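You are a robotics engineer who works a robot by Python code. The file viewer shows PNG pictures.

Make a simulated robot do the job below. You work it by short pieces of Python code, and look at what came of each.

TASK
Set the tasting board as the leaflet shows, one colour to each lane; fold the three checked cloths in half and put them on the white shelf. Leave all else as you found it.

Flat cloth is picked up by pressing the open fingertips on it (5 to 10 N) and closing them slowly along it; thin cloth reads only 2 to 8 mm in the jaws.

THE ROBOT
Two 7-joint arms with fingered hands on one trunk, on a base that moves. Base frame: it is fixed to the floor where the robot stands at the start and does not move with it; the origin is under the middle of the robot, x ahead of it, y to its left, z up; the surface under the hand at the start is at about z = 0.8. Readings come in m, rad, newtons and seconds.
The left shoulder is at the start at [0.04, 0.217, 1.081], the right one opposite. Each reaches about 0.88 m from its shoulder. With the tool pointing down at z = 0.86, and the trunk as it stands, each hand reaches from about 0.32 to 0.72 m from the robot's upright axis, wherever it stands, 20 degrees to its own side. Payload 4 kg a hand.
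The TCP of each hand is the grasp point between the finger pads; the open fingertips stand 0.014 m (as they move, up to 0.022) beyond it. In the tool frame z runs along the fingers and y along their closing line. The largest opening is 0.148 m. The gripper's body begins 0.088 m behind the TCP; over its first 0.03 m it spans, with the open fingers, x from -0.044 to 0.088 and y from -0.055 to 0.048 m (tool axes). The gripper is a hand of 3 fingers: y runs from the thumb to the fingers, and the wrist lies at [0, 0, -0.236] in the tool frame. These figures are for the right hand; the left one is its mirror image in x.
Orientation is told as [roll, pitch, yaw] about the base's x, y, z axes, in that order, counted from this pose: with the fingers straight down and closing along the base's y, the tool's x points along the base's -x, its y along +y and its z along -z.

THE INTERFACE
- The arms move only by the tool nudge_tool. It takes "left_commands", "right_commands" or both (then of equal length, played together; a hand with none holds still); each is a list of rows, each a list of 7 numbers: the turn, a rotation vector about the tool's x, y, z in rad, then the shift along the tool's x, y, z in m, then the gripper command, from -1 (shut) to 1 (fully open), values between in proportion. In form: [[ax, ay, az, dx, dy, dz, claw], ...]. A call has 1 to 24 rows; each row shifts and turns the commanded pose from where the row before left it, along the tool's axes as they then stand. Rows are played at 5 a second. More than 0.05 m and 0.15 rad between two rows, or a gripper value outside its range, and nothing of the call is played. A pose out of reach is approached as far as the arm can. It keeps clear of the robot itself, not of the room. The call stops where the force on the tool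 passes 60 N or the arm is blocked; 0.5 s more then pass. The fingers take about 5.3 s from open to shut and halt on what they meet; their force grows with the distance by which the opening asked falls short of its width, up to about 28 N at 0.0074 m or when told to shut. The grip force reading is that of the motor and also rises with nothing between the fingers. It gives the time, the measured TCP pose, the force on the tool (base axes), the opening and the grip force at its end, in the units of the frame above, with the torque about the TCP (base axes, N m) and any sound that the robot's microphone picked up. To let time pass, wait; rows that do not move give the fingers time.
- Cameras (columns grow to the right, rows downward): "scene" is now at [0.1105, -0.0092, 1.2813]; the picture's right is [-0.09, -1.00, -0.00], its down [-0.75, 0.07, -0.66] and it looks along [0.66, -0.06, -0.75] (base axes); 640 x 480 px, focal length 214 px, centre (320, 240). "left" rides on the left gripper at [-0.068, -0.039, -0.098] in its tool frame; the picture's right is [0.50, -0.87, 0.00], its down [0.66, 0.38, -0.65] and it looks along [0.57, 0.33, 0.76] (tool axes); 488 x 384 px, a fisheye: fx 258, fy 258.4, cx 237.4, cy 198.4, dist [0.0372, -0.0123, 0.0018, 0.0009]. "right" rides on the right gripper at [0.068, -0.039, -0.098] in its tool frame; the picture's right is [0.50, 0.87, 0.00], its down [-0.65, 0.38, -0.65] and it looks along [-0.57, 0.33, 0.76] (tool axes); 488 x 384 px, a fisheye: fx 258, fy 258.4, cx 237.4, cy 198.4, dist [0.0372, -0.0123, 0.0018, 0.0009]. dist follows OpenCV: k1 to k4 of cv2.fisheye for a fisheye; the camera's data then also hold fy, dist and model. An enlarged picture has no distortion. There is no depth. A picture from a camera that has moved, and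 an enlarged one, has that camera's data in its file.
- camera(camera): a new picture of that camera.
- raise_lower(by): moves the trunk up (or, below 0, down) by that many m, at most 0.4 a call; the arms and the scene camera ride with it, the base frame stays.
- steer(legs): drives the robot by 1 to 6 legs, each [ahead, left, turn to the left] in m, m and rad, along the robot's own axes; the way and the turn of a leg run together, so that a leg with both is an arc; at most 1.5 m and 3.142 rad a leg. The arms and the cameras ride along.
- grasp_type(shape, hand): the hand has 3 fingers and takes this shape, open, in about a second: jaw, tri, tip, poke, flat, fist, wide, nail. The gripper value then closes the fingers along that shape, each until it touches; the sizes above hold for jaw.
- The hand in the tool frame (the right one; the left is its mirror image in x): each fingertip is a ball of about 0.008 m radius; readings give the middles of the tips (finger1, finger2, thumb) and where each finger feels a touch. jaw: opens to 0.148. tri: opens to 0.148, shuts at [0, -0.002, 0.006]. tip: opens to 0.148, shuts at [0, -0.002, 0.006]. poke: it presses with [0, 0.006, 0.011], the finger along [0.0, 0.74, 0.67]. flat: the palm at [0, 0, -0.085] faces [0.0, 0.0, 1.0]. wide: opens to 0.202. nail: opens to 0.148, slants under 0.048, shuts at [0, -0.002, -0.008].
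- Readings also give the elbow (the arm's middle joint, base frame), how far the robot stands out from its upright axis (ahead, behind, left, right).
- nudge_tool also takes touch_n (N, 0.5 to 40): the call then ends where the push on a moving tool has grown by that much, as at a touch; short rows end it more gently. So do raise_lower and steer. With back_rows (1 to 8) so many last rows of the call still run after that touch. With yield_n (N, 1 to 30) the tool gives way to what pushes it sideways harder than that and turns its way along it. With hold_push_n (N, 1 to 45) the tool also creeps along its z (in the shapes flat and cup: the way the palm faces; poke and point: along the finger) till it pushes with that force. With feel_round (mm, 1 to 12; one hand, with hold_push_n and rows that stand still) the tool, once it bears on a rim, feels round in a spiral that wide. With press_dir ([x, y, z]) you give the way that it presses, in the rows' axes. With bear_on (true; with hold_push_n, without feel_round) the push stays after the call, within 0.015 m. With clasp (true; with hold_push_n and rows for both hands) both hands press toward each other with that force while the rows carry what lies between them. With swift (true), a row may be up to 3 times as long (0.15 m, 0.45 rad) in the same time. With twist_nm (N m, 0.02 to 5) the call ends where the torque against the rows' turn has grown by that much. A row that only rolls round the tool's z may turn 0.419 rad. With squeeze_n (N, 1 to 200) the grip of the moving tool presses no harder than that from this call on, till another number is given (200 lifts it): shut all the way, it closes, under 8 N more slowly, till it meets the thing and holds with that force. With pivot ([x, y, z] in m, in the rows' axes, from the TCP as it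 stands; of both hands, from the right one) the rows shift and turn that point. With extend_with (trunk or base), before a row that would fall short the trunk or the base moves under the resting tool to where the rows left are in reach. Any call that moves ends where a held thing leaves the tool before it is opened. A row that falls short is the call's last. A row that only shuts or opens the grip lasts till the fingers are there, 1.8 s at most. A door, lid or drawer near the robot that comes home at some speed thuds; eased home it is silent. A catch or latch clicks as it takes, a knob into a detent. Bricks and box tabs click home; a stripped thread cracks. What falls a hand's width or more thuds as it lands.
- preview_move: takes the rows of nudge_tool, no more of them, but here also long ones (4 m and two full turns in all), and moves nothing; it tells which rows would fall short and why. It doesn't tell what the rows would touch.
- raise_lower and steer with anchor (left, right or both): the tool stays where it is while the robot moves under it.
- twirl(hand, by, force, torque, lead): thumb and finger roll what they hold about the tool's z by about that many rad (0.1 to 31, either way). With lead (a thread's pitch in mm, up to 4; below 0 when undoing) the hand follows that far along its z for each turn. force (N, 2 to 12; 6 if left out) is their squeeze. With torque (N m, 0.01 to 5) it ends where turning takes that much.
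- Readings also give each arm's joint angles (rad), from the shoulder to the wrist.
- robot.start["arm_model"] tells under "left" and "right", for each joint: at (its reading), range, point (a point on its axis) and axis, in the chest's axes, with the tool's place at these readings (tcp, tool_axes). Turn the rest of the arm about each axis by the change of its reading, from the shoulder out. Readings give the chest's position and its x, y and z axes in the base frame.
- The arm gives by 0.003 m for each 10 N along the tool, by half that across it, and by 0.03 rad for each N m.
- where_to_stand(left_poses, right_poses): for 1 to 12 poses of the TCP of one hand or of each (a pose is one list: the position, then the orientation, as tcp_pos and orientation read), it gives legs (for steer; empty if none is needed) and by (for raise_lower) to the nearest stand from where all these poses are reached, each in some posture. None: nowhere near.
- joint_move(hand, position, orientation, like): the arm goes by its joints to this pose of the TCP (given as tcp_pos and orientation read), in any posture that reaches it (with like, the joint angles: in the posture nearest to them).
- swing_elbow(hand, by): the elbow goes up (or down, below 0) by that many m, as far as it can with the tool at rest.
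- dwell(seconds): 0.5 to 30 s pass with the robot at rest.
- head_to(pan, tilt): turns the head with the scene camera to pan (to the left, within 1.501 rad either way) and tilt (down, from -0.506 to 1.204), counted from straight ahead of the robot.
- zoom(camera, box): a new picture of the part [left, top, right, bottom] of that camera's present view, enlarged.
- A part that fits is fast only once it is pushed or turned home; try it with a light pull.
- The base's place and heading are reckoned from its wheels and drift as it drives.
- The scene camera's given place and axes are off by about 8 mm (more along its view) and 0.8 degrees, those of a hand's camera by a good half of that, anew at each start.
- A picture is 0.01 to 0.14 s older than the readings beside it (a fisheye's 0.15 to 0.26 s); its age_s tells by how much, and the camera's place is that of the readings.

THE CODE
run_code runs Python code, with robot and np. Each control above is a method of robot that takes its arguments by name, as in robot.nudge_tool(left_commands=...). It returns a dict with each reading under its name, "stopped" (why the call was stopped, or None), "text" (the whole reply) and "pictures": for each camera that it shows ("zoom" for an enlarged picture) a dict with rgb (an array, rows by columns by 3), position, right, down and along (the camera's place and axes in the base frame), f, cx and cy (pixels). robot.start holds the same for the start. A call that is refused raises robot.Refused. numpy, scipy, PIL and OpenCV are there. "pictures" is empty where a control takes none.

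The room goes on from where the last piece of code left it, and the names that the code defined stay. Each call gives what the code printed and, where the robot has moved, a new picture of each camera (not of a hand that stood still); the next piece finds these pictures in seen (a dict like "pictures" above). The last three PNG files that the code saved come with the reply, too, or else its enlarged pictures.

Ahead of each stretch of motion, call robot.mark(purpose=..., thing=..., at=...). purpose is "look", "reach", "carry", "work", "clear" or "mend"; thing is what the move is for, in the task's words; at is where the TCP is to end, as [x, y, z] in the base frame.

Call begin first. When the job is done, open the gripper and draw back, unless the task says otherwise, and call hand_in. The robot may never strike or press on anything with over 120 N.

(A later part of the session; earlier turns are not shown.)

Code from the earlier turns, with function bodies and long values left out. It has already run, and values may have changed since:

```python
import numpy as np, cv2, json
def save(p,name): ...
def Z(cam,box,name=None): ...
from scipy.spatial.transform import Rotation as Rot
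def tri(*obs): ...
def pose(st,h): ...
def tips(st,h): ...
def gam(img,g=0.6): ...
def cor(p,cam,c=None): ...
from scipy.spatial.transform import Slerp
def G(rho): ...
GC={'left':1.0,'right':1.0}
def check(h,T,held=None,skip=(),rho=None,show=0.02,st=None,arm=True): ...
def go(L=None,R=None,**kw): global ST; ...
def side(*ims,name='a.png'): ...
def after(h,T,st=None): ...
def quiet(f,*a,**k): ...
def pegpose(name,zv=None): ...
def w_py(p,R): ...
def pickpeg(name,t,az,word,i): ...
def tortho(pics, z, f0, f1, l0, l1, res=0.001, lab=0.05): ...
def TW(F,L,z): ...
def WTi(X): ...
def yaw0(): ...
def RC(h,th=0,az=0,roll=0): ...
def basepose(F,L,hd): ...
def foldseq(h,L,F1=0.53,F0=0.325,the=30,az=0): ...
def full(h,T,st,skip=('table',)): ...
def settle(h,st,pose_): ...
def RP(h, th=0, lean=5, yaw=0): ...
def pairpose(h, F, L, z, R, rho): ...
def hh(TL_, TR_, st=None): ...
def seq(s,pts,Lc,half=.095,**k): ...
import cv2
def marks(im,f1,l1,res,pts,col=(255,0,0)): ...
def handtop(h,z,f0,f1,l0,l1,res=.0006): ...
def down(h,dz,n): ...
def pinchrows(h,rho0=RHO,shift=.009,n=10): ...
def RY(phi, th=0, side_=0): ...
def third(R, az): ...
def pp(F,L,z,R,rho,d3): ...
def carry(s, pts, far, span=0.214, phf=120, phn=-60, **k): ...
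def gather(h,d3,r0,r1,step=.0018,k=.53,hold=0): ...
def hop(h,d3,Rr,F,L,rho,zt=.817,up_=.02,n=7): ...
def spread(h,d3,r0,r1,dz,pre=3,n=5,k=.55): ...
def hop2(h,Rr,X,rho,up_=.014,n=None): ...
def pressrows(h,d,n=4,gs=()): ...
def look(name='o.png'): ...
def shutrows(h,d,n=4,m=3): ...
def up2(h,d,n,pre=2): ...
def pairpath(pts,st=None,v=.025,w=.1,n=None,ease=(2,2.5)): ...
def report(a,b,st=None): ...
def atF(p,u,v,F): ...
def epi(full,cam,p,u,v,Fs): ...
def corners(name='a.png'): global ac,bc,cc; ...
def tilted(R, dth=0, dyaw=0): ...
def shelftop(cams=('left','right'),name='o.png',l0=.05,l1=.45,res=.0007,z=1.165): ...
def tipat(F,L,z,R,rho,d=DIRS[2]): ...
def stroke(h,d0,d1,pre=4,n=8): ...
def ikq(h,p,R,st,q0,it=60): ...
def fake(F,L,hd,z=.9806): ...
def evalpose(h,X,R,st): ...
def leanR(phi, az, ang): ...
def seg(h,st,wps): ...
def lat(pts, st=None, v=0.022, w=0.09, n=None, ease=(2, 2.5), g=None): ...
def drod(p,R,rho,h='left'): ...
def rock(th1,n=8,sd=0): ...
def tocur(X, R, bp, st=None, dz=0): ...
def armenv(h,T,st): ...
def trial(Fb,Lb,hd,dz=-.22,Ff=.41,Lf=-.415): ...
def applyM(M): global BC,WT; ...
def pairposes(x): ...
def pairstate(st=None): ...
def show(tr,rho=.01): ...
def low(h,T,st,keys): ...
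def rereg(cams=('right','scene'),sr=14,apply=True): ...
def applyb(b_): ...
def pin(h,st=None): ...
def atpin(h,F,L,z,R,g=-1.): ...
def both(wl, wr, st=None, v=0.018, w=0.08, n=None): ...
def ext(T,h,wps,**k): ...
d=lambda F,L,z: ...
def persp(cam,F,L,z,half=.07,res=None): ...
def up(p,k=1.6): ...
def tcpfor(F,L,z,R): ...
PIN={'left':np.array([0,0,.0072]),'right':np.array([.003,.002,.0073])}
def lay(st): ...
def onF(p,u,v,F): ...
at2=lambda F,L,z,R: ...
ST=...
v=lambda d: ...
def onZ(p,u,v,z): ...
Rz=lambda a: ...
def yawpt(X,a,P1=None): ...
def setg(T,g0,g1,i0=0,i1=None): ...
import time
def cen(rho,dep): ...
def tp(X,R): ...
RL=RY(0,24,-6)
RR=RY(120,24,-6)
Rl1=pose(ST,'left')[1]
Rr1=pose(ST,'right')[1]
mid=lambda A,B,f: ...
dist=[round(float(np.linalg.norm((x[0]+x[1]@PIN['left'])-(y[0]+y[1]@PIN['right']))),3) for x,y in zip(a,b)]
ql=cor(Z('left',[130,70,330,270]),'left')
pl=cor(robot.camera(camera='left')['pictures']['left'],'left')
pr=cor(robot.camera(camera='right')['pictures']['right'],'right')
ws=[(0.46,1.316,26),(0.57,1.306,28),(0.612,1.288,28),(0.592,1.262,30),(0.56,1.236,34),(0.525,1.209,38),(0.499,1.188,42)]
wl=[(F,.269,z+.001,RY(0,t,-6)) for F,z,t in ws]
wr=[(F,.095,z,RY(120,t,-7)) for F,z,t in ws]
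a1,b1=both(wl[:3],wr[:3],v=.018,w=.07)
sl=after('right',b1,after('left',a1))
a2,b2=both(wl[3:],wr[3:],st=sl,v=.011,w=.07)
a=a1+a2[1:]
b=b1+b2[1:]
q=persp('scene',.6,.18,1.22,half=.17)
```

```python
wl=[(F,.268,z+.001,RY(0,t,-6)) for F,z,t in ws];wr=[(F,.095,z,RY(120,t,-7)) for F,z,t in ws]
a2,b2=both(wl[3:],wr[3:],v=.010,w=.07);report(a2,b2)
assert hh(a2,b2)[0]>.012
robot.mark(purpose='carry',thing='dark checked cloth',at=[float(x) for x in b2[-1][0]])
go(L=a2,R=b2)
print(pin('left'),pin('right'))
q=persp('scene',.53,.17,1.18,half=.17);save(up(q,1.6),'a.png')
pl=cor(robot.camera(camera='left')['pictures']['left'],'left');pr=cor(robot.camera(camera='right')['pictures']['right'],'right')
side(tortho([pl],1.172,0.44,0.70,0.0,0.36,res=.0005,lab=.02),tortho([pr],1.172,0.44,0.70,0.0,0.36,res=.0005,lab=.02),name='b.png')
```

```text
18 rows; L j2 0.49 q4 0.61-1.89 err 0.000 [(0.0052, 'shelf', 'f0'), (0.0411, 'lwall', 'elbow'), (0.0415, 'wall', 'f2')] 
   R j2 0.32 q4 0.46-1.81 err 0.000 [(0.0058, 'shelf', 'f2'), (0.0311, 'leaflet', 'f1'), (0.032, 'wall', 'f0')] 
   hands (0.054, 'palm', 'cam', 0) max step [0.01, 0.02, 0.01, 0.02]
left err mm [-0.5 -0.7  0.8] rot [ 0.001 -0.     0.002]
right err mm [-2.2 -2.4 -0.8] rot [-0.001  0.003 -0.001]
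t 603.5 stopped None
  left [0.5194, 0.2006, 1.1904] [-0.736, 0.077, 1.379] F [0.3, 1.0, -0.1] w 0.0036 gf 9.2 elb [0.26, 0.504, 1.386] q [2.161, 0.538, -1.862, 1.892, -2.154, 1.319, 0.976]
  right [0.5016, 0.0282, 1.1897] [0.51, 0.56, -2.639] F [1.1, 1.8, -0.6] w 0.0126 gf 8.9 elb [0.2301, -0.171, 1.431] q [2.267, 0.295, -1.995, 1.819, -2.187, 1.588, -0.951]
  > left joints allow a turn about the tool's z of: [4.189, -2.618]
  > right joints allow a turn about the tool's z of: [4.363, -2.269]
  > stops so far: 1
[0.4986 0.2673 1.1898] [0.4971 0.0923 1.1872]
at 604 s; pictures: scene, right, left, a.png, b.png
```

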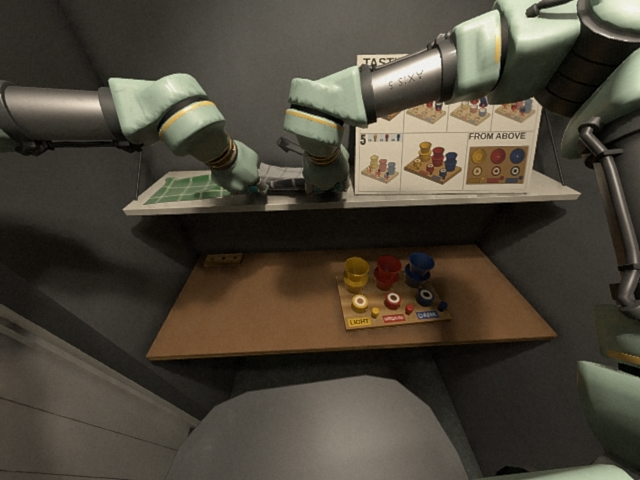

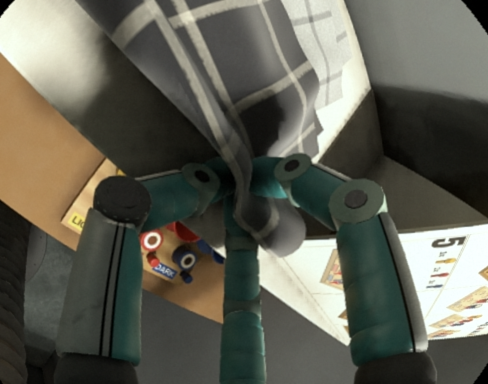

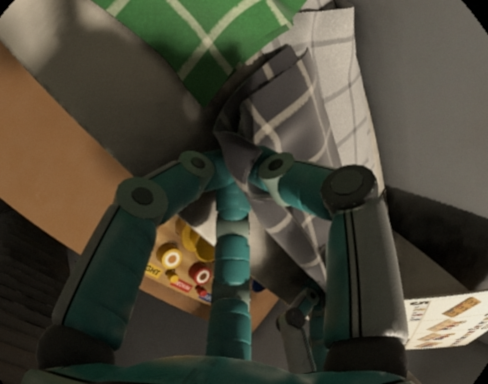

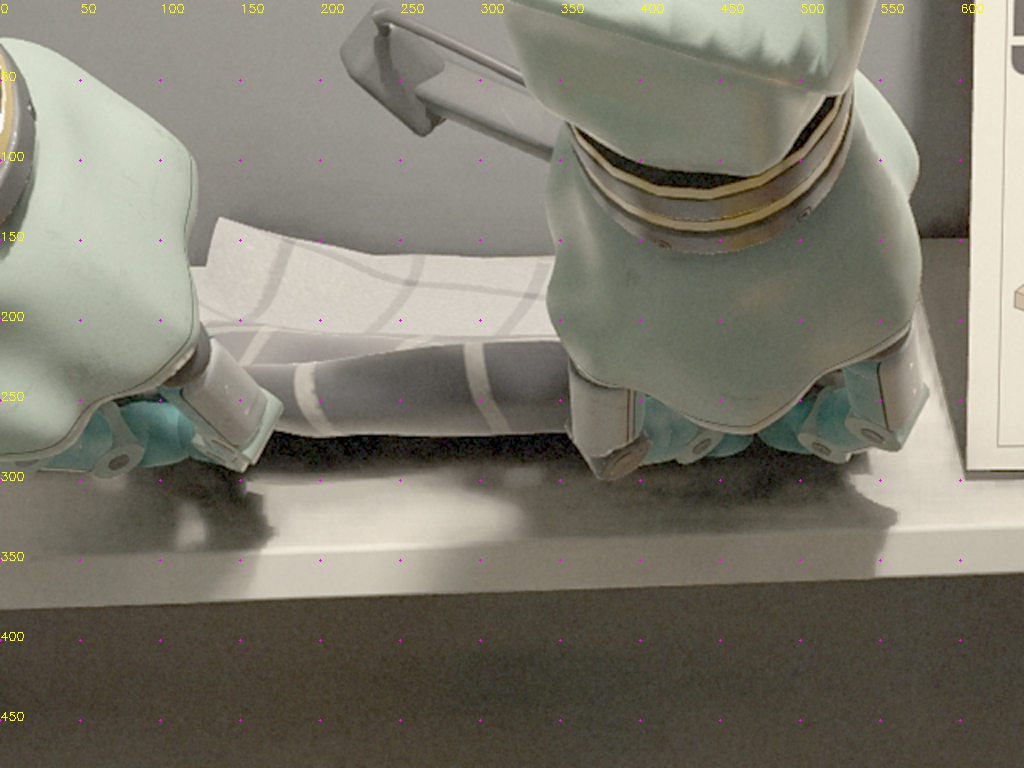

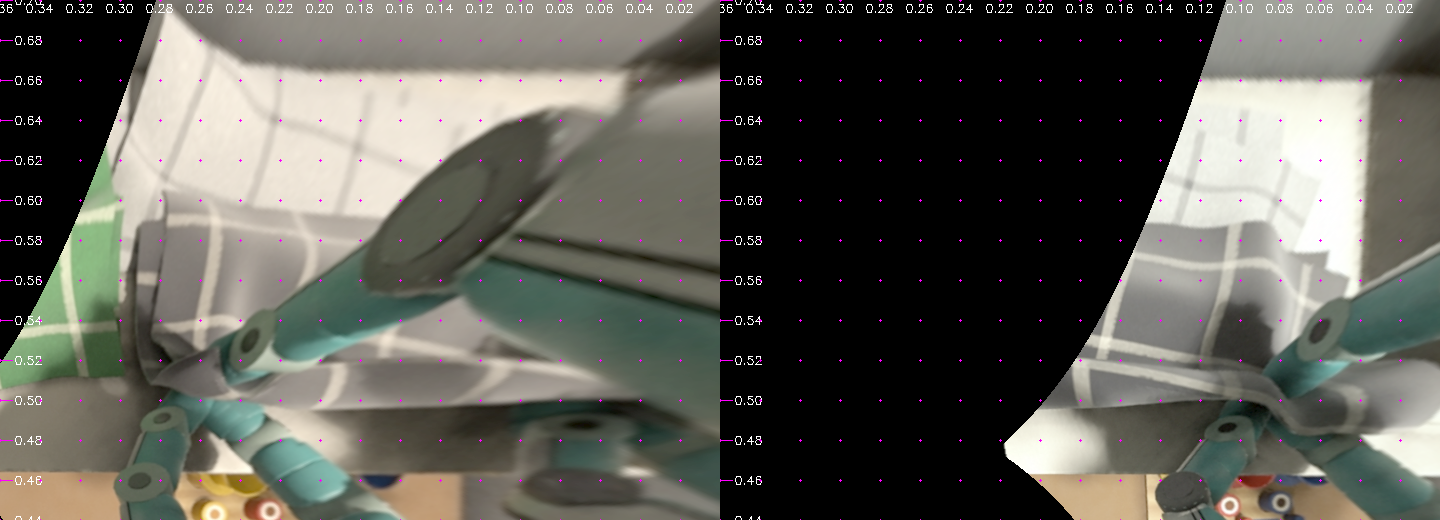

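```python
a=cor(Z('left',[190,10,370,190]),'left');b=cor(Z('right',[190,10,370,190]),'right');side(up(a,1.7),up(b,1.7),name='a.png')
```

```text
at 604 s; pictures: a.png
```

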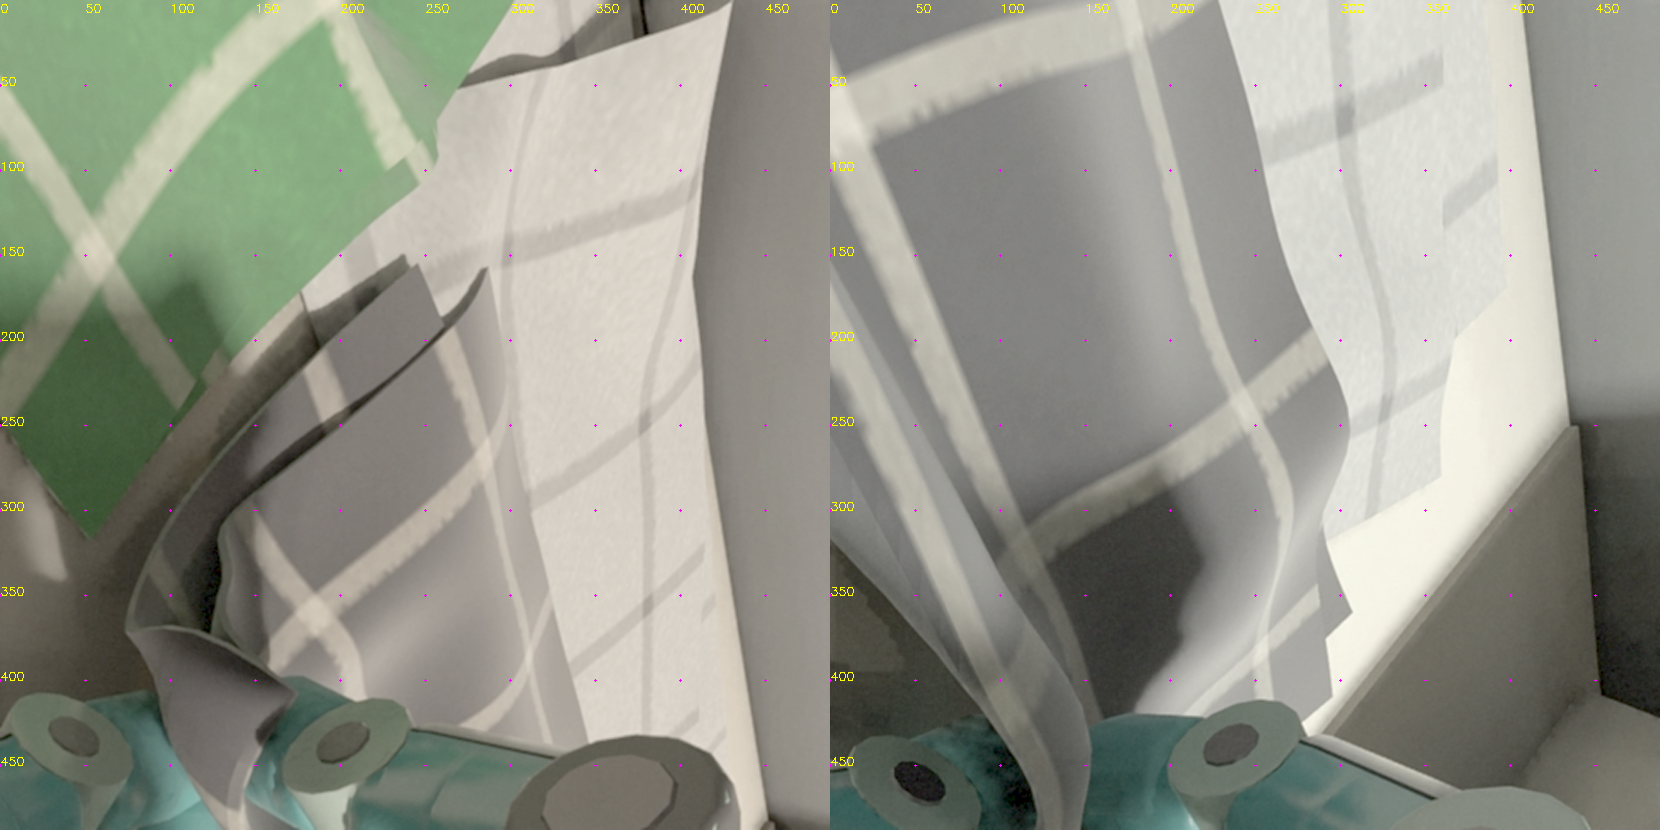

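```python
RL=RY(0,43,-6);RR=RY(120,43,-7);g2=G(.028)
a,b=both([(0.492,.267,1.187,RL)],[(0.492,.093,1.186,RR)],n=4)
a=a+[(a[-1][0],a[-1][1],g) for g in (G(.018),G(.022),G(.025),g2,g2,g2,g2)]
b=b+[(b[-1][0],b[-1][1],g) for g in (G(.018),G(.022),G(.025),g2,g2,g2,g2)]
report(a,b);assert hh(a,b)[0]>.012
robot.mark(purpose='clear',thing='dark checked cloth',at=[float(x) for x in b[-1][0]])
go(L=a,R=b)
for h in ('left','right'): print(h,ST[h+'_fingertips'],np.round(WTi(tips(ST,h)),3).tolist())
a=cor(Z('left',[150,40,350,240]),'left');b=cor(Z('right',[150,60,350,260]),'right');side(up(a,1.5),up(b,1.5),name='a.png')
```

```text
11 rows; L j4 0.58 q4 1.89-1.93 err 0.000 [(0.003, 'shelf', 'f0'), (0.0426, 'lwall', 'elbow'), (0.1672, 'wall', 'f2')] 
   R j3 0.57 q4 1.82-1.85 err 0.000 [(0.0037, 'shelf', 'f2'), (0.0379, 'leaflet', 'f1'), (0.1574, 'wall', 'f0')] 
   hands (0.051, 'f1', 'f2', 8) max step [0.003, 0.007, 0.002, 0.009]
left err mm [ 0.3  0.  -0.1] rot [-0.     0.001  0.001]
right err mm [0.  0.3 0.4] rot [-0.003  0.    -0.002]
t 607.0 stopped None
  left [0.5132, 0.2012, 1.1874] [-0.752, 0.077, 1.377] F [0.4, 1.0, -0.2] w 0.0389 gf 0.0 elb [0.259, 0.508, 1.385] q [2.161, 0.548, -1.864, 1.934, -2.189, 1.323, 1.014]
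  right [0.4966, 0.0298, 1.1888] [0.525, 0.576, -2.632] F [1.8, 1.4, -0.4] w 0.041 gf 0.1 elb [0.229, -0.17, 1.433] q [2.274, 0.293, -1.998, 1.852, -2.211, 1.595, -0.913]
  > left_mean force: [0.46, 1.21, -0.19]
  > right_mean force: [1.56, 1.58, -0.32]
  > left joints allow a turn about the tool's z of: [4.363, -2.618]
  > right joints allow a turn about the tool's z of: [4.363, -2.269]
  > stops so far: 1
left [[-0.0245, 0.0137, 0.0057], [0.0243, 0.0147, 0.0065], [-0.0006, -0.0287, 0.0054]] [[0.479, 0.291, 1.172], [0.476, 0.243, 1.175], [0.508, 0.268, 1.203]]
right [[0.024, 0.0133, 0.0058], [-0.0238, 0.0139, 0.0061], [-0.0006, -0.0275, 0.0057]] [[0.512, 0.095, 1.203], [0.48, 0.071, 1.177], [0.484, 0.118, 1.173]]
at 607 s; pictures: scene, right, left, a.png
```

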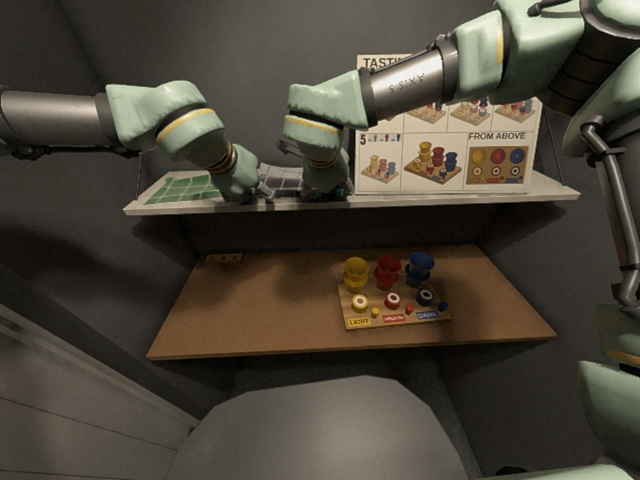

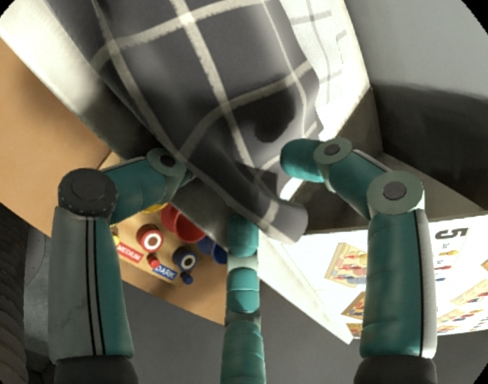

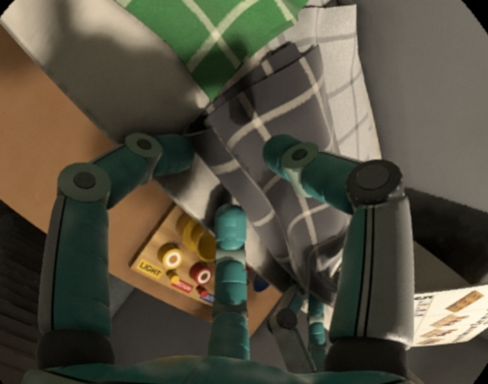

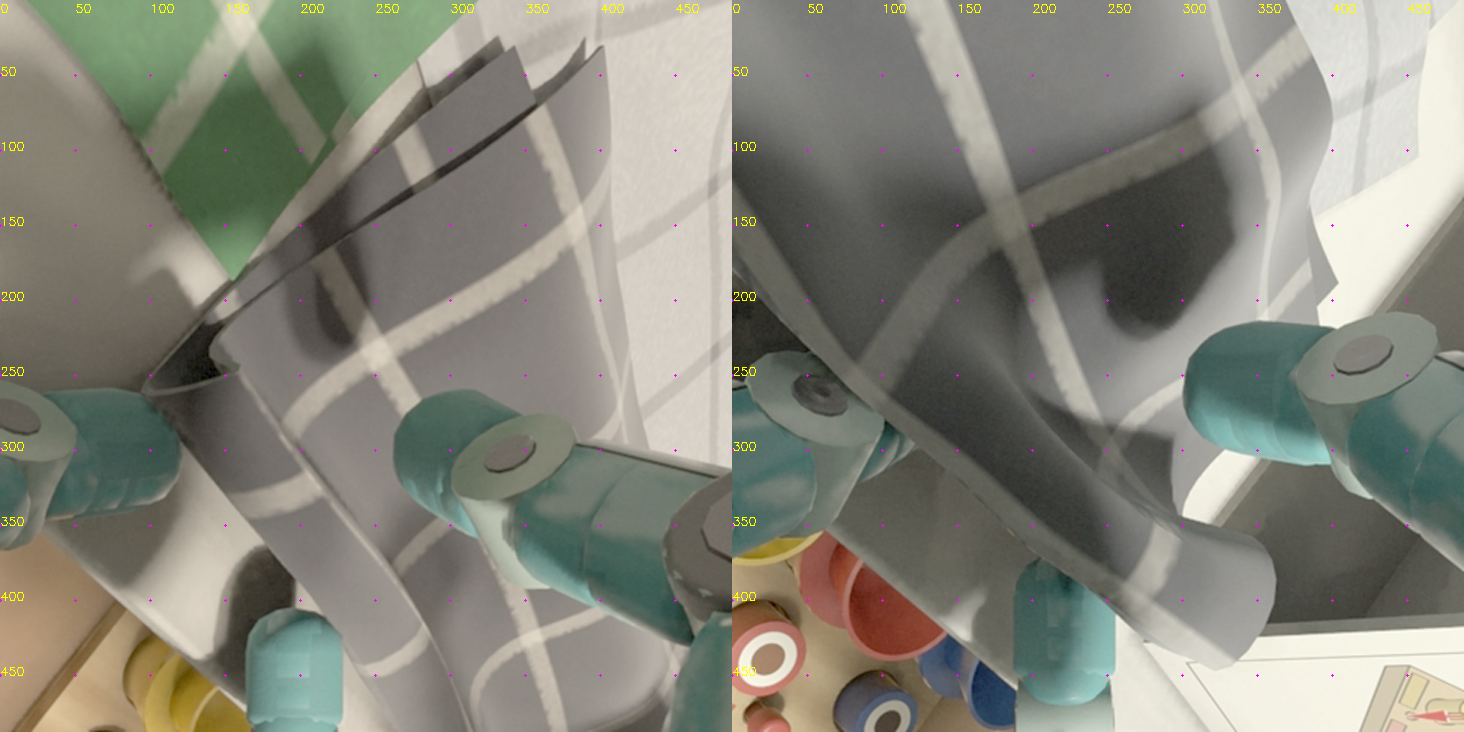

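```python
pl_,pr_=pin('left'),pin('right')
wl=[(pl_[0]-.02,.267,pl_[2]+.003,RL),(pl_[0]-.05,.268,pl_[2]+.016,RY(0,40,-6))]
wr=[(pr_[0]-.02,.093,pr_[2]+.001,RR),(pr_[0]-.05,.093,pr_[2]+.010,RY(120,40,-7))]
a,b=both(wl,wr,v=.007);report(a,b);assert hh(a,b)[0]>.012
robot.mark(purpose='clear',thing='dark checked cloth',at=[float(x) for x in b[-1][0]])
go(L=a,R=b)
time.sleep(1)
pl=cor(robot.camera(camera='left')['pictures']['left'],'left');pr=cor(robot.camera(camera='right')['pictures']['right'],'right')
side(tortho([pl],1.172,0.44,0.70,0.0,0.36,res=.0005,lab=.02),tortho([pr],1.172,0.44,0.70,0.0,0.36,res=.0005,lab=.02),name='b.png')
a=cor(Z('left',[200,10,400,210]),'left');b=cor(Z('right',[200,20,400,220]),'right');side(up(a,1.5),up(b,1.5),name='a.png')
```

```text
10 rows; L j4 0.47 q4 1.93-2.04 err 0.000 [(0.0029, 'shelf', 'f0'), (0.0423, 'lwall', 'elbow'), (0.1736, 'wall', 'f2')] 
   R j4 0.55 q4 1.85-1.96 err 0.000 [(0.004, 'shelf', 'f2'), (0.0397, 'leaflet', 'f1'), (0.1633, 'wall', 'f0')] 
   hands (0.05, 'f1', 'f2', 0) max step [0.007, 0.011, 0.007, 0.011]
left err mm [-0.1  0.8 -0.5] rot [-0.001 -0.004  0.002]
right err mm [-0.4  0.6 -0.4] rot [-0.002 -0.006 -0.001]
t 609.5 stopped None
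  left [0.4636, 0.2091, 1.2033] [-0.705, 0.08, 1.381] F [0.6, 0.9, -0.1] w 0.0389 gf 0.0 elb [0.24, 0.522, 1.402] q [2.236, 0.59, -1.826, 2.051, -2.114, 1.41, 1.023]
  right [0.4467, 0.0362, 1.1986] [0.492, 0.539, -2.648] F [1.4, 1.5, -0.7] w 0.041 gf 0.1 elb [0.212, -0.1739, 1.45] q [2.339, 0.309, -1.948, 1.967, -2.135, 1.66, -0.883]
  > left joints allow a turn about the tool's z of: [4.189, -2.618]
  > right joints allow a turn about the tool's z of: [4.363, -2.269]
  > stops so far: 1
at 609 s; pictures: scene, right, left, b.png, a.png
```

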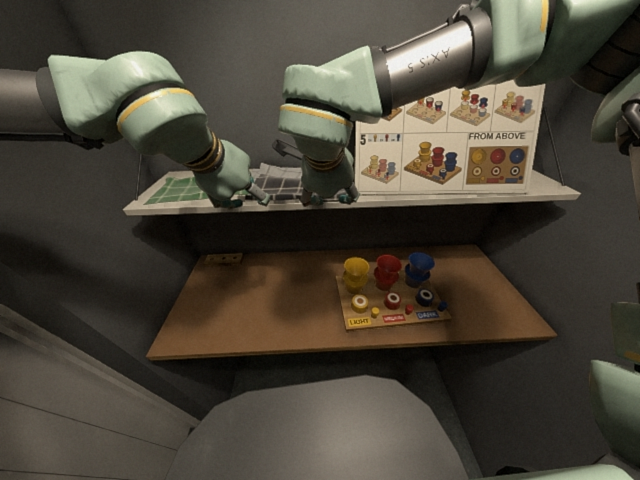

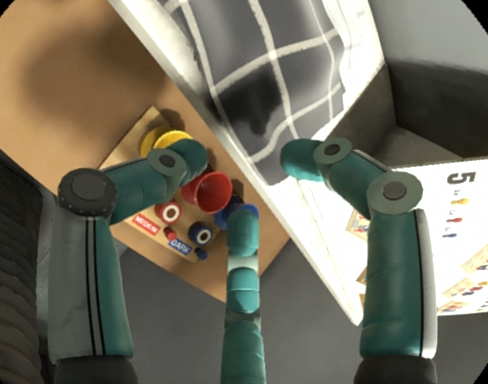

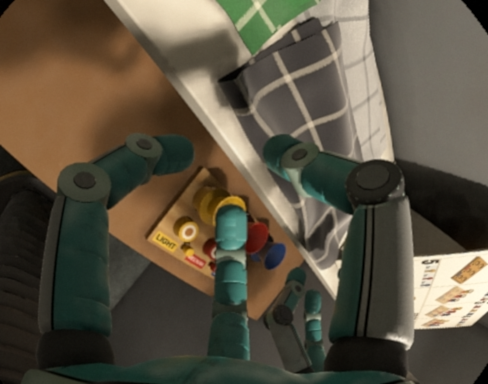

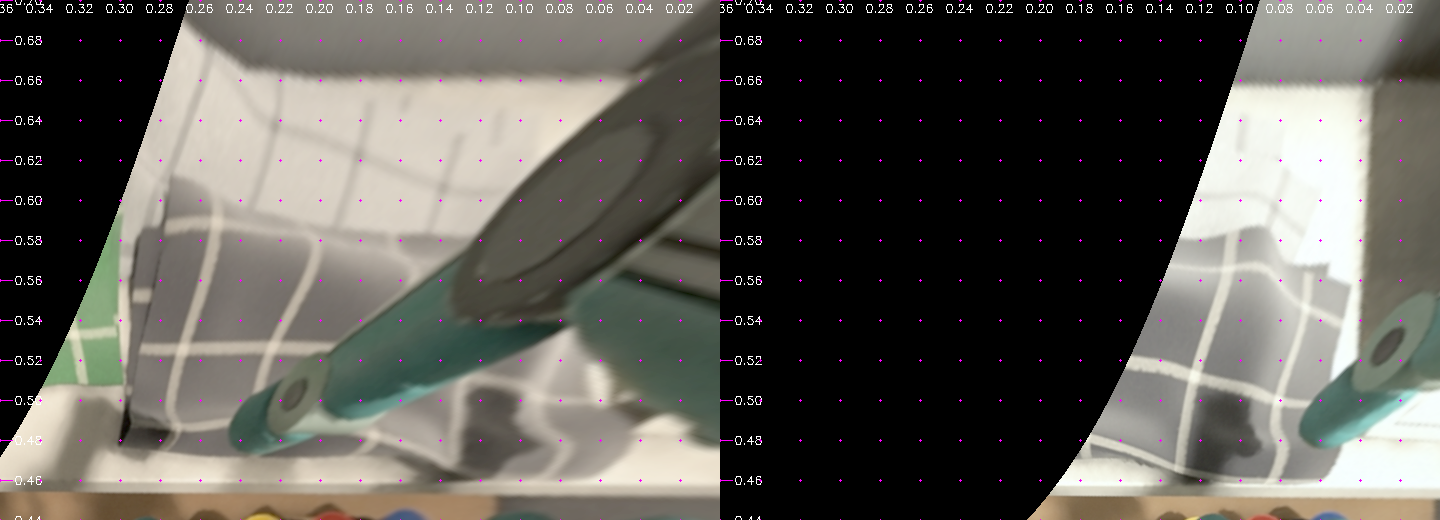

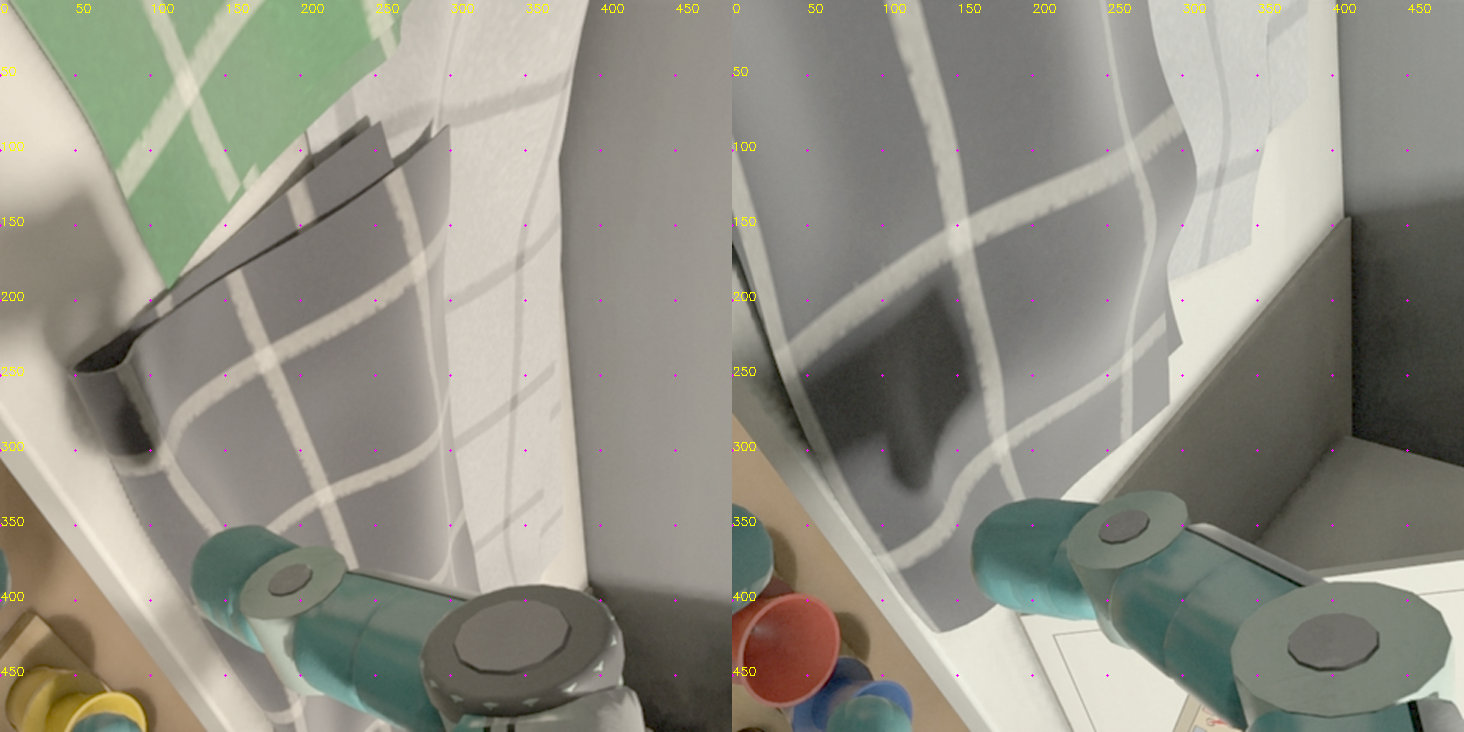

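```python
wl=[(0.405,.285,1.245,RY(0,30,-5)),(0.345,.32,1.29,RY(0,14,0))]
wr=[(0.405,.075,1.24,RY(120,30,-5)),(0.335,.02,1.29,RY(120,14,4))]
a,b=both(wl,wr,v=.009,w=.05);a=setg(a,GC['left'],1.0,2);b=setg(b,GC['right'],1.0,2);report(a,b)
for h,T in (('left',a),('right',b)):
    res=quiet(check,h,T);print(h,sorted([(v[0],k,v[1],v[2]) for k,v in res.items()])[:4])
print(max(abs(x[2]-y[2]) for x,y in zip(a,a[1:])))
```

```text
21 rows; L j1 0.46 q4 1.72-2.05 err 0.000 [(0.0326, 'shelf', 'f0'), (0.0521, 'lwall', 'elbow'), (0.2211, 'leaflet', 'f1')] 
   R j1 0.45 q4 1.82-1.96 err 0.000 [(0.0258, 'shelf', 'f2'), (0.0669, 'leaflet', 'f0'), (0.212, 'wall', 'f0')] 
   hands (0.053, 'f1', 'f2', 0) max step [0.009, 0.026, 0.009, 0.027]
left [(0.0327, 'shelf', 'f0', 0), (0.0521, 'lwall', 'elbow', 0), (0.2173, 'wall', 'f2', 0), (0.2176, 'leaflet', 'f1', 0)]
right [(0.0257, 'shelf', 'f2', 0), (0.0511, 'leaflet', 'f0', 16), (0.2084, 'wall', 'f0', 0), (0.2565, 'dy', 'f1', 0)]
0.07681365576102439
at 609 s; pictures: none, as the robot has not moved
```

```python
assert hh(a,b)[0]>.012
robot.mark(purpose='clear',thing='dark checked cloth',at=[float(x) for x in b[-1][0]])
go(L=a,R=b)
time.sleep(1.5)
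q=persp('scene',.55,.29,1.17,half=.27);save(gam(cv2.resize(q['rgb'],None,fx=1.8,fy=1.8,interpolation=cv2.INTER_CUBIC)),'a.png')
q=Z('scene',[325,240,465,345]);save(cv2.resize(q['rgb'],None,fx=1.5,fy=1.5,interpolation=cv2.INTER_CUBIC),'b.png')
q=Z('scene',[350,45,555,199]);save(cv2.resize(q['rgb'],None,fx=1.5,fy=1.5,interpolation=cv2.INTER_CUBIC),'c.png')
```

```text
left err mm [ 0.2 -0.9  0. ] rot [-0.002  0.002 -0.005]
right err mm [ 0.2 -1.6 -0. ] rot [0.004 0.005 0.005]
t 614.1 stopped None
  left [0.3749, 0.2702, 1.2947] [-0.243, 0.002, 1.442] F [0.2, 0.4, -0.2] w 0.1469 gf 0.1 elb [0.181, 0.518, 1.467] q [2.512, 0.567, -1.868, 1.726, -1.595, 1.911, 0.384]
  right [0.3334, -0.0262, 1.2942] [0.059, 0.243, -2.721] F [0.4, 0.7, -0.2] w 0.1476 gf 0.1 elb [0.135, -0.272, 1.461] q [2.508, 0.613, -1.796, 1.817, -1.581, 1.913, -1.491]
  > left joints allow a turn about the tool's z of: [3.316, -2.618]
  > right joints allow a turn about the tool's z of: [4.538, -1.396]
  > stops so far: 1
at 614 s; pictures: scene, right, left, a.png, b.png, c.png
```

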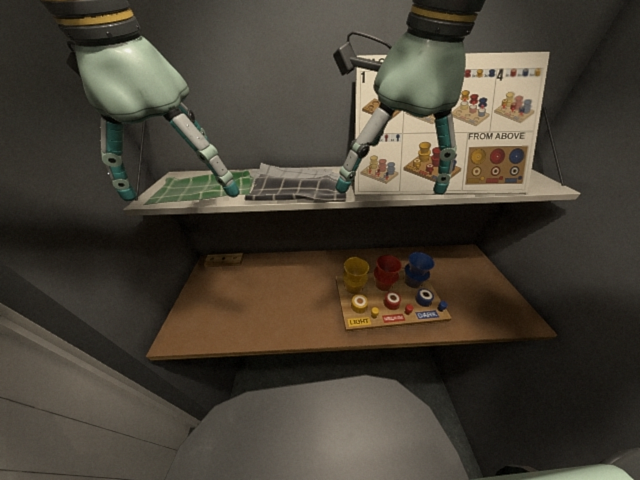

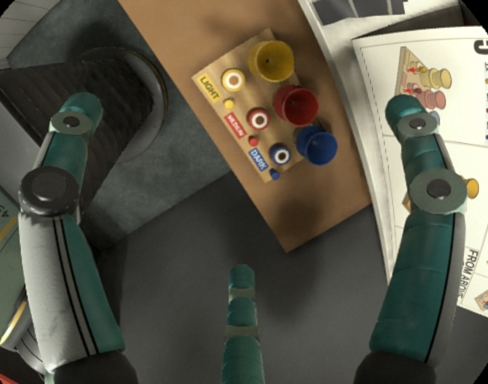

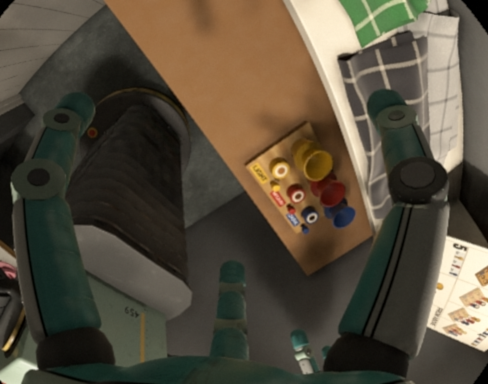

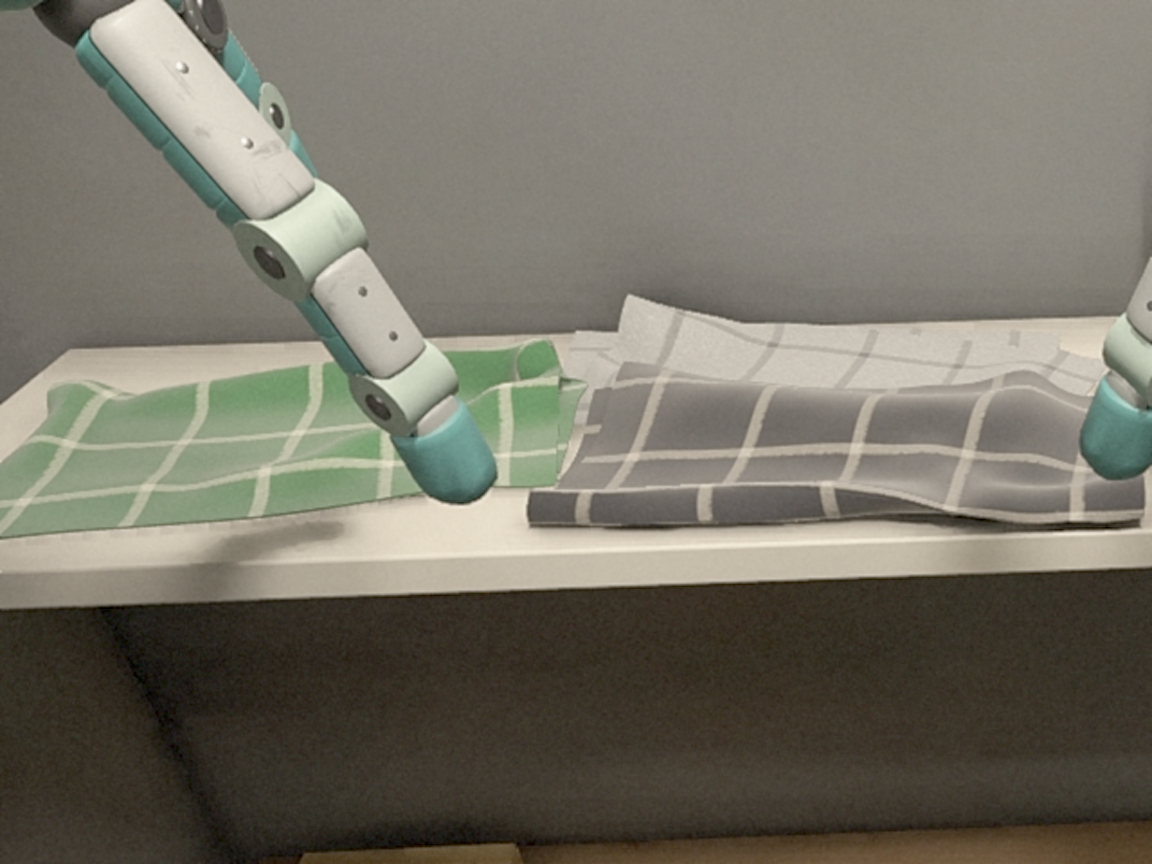

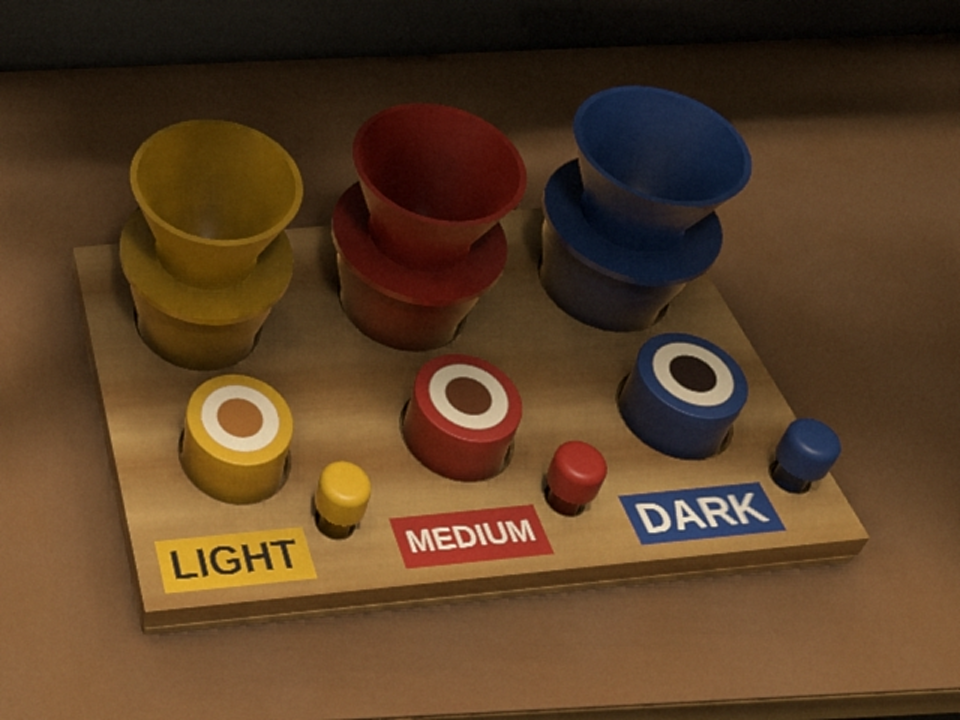

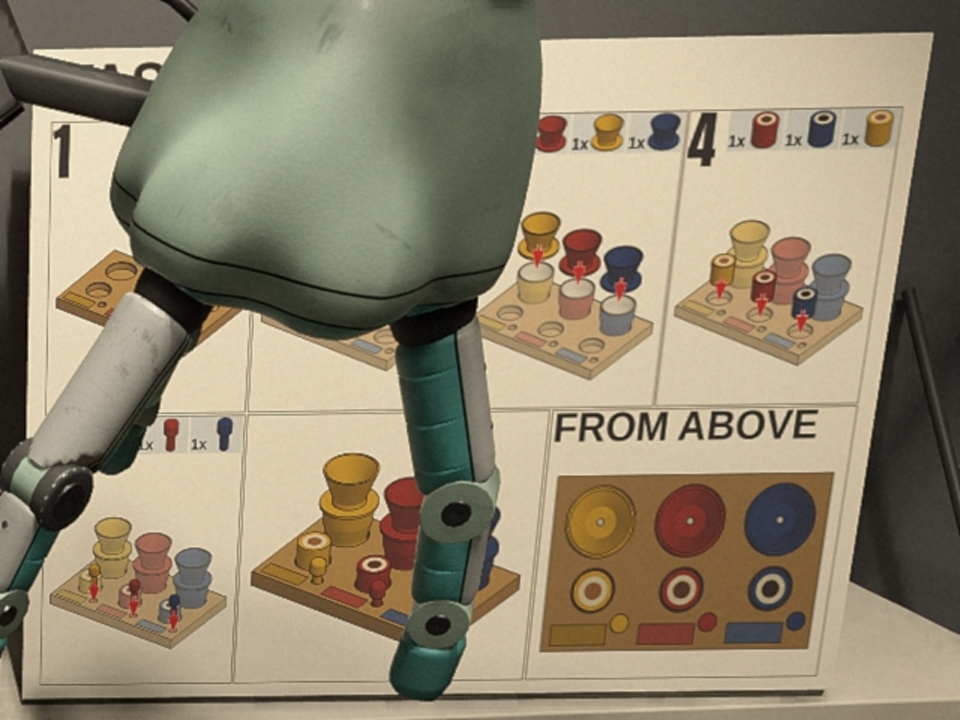

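Request:
hand_in()

```text
Handed in.
```

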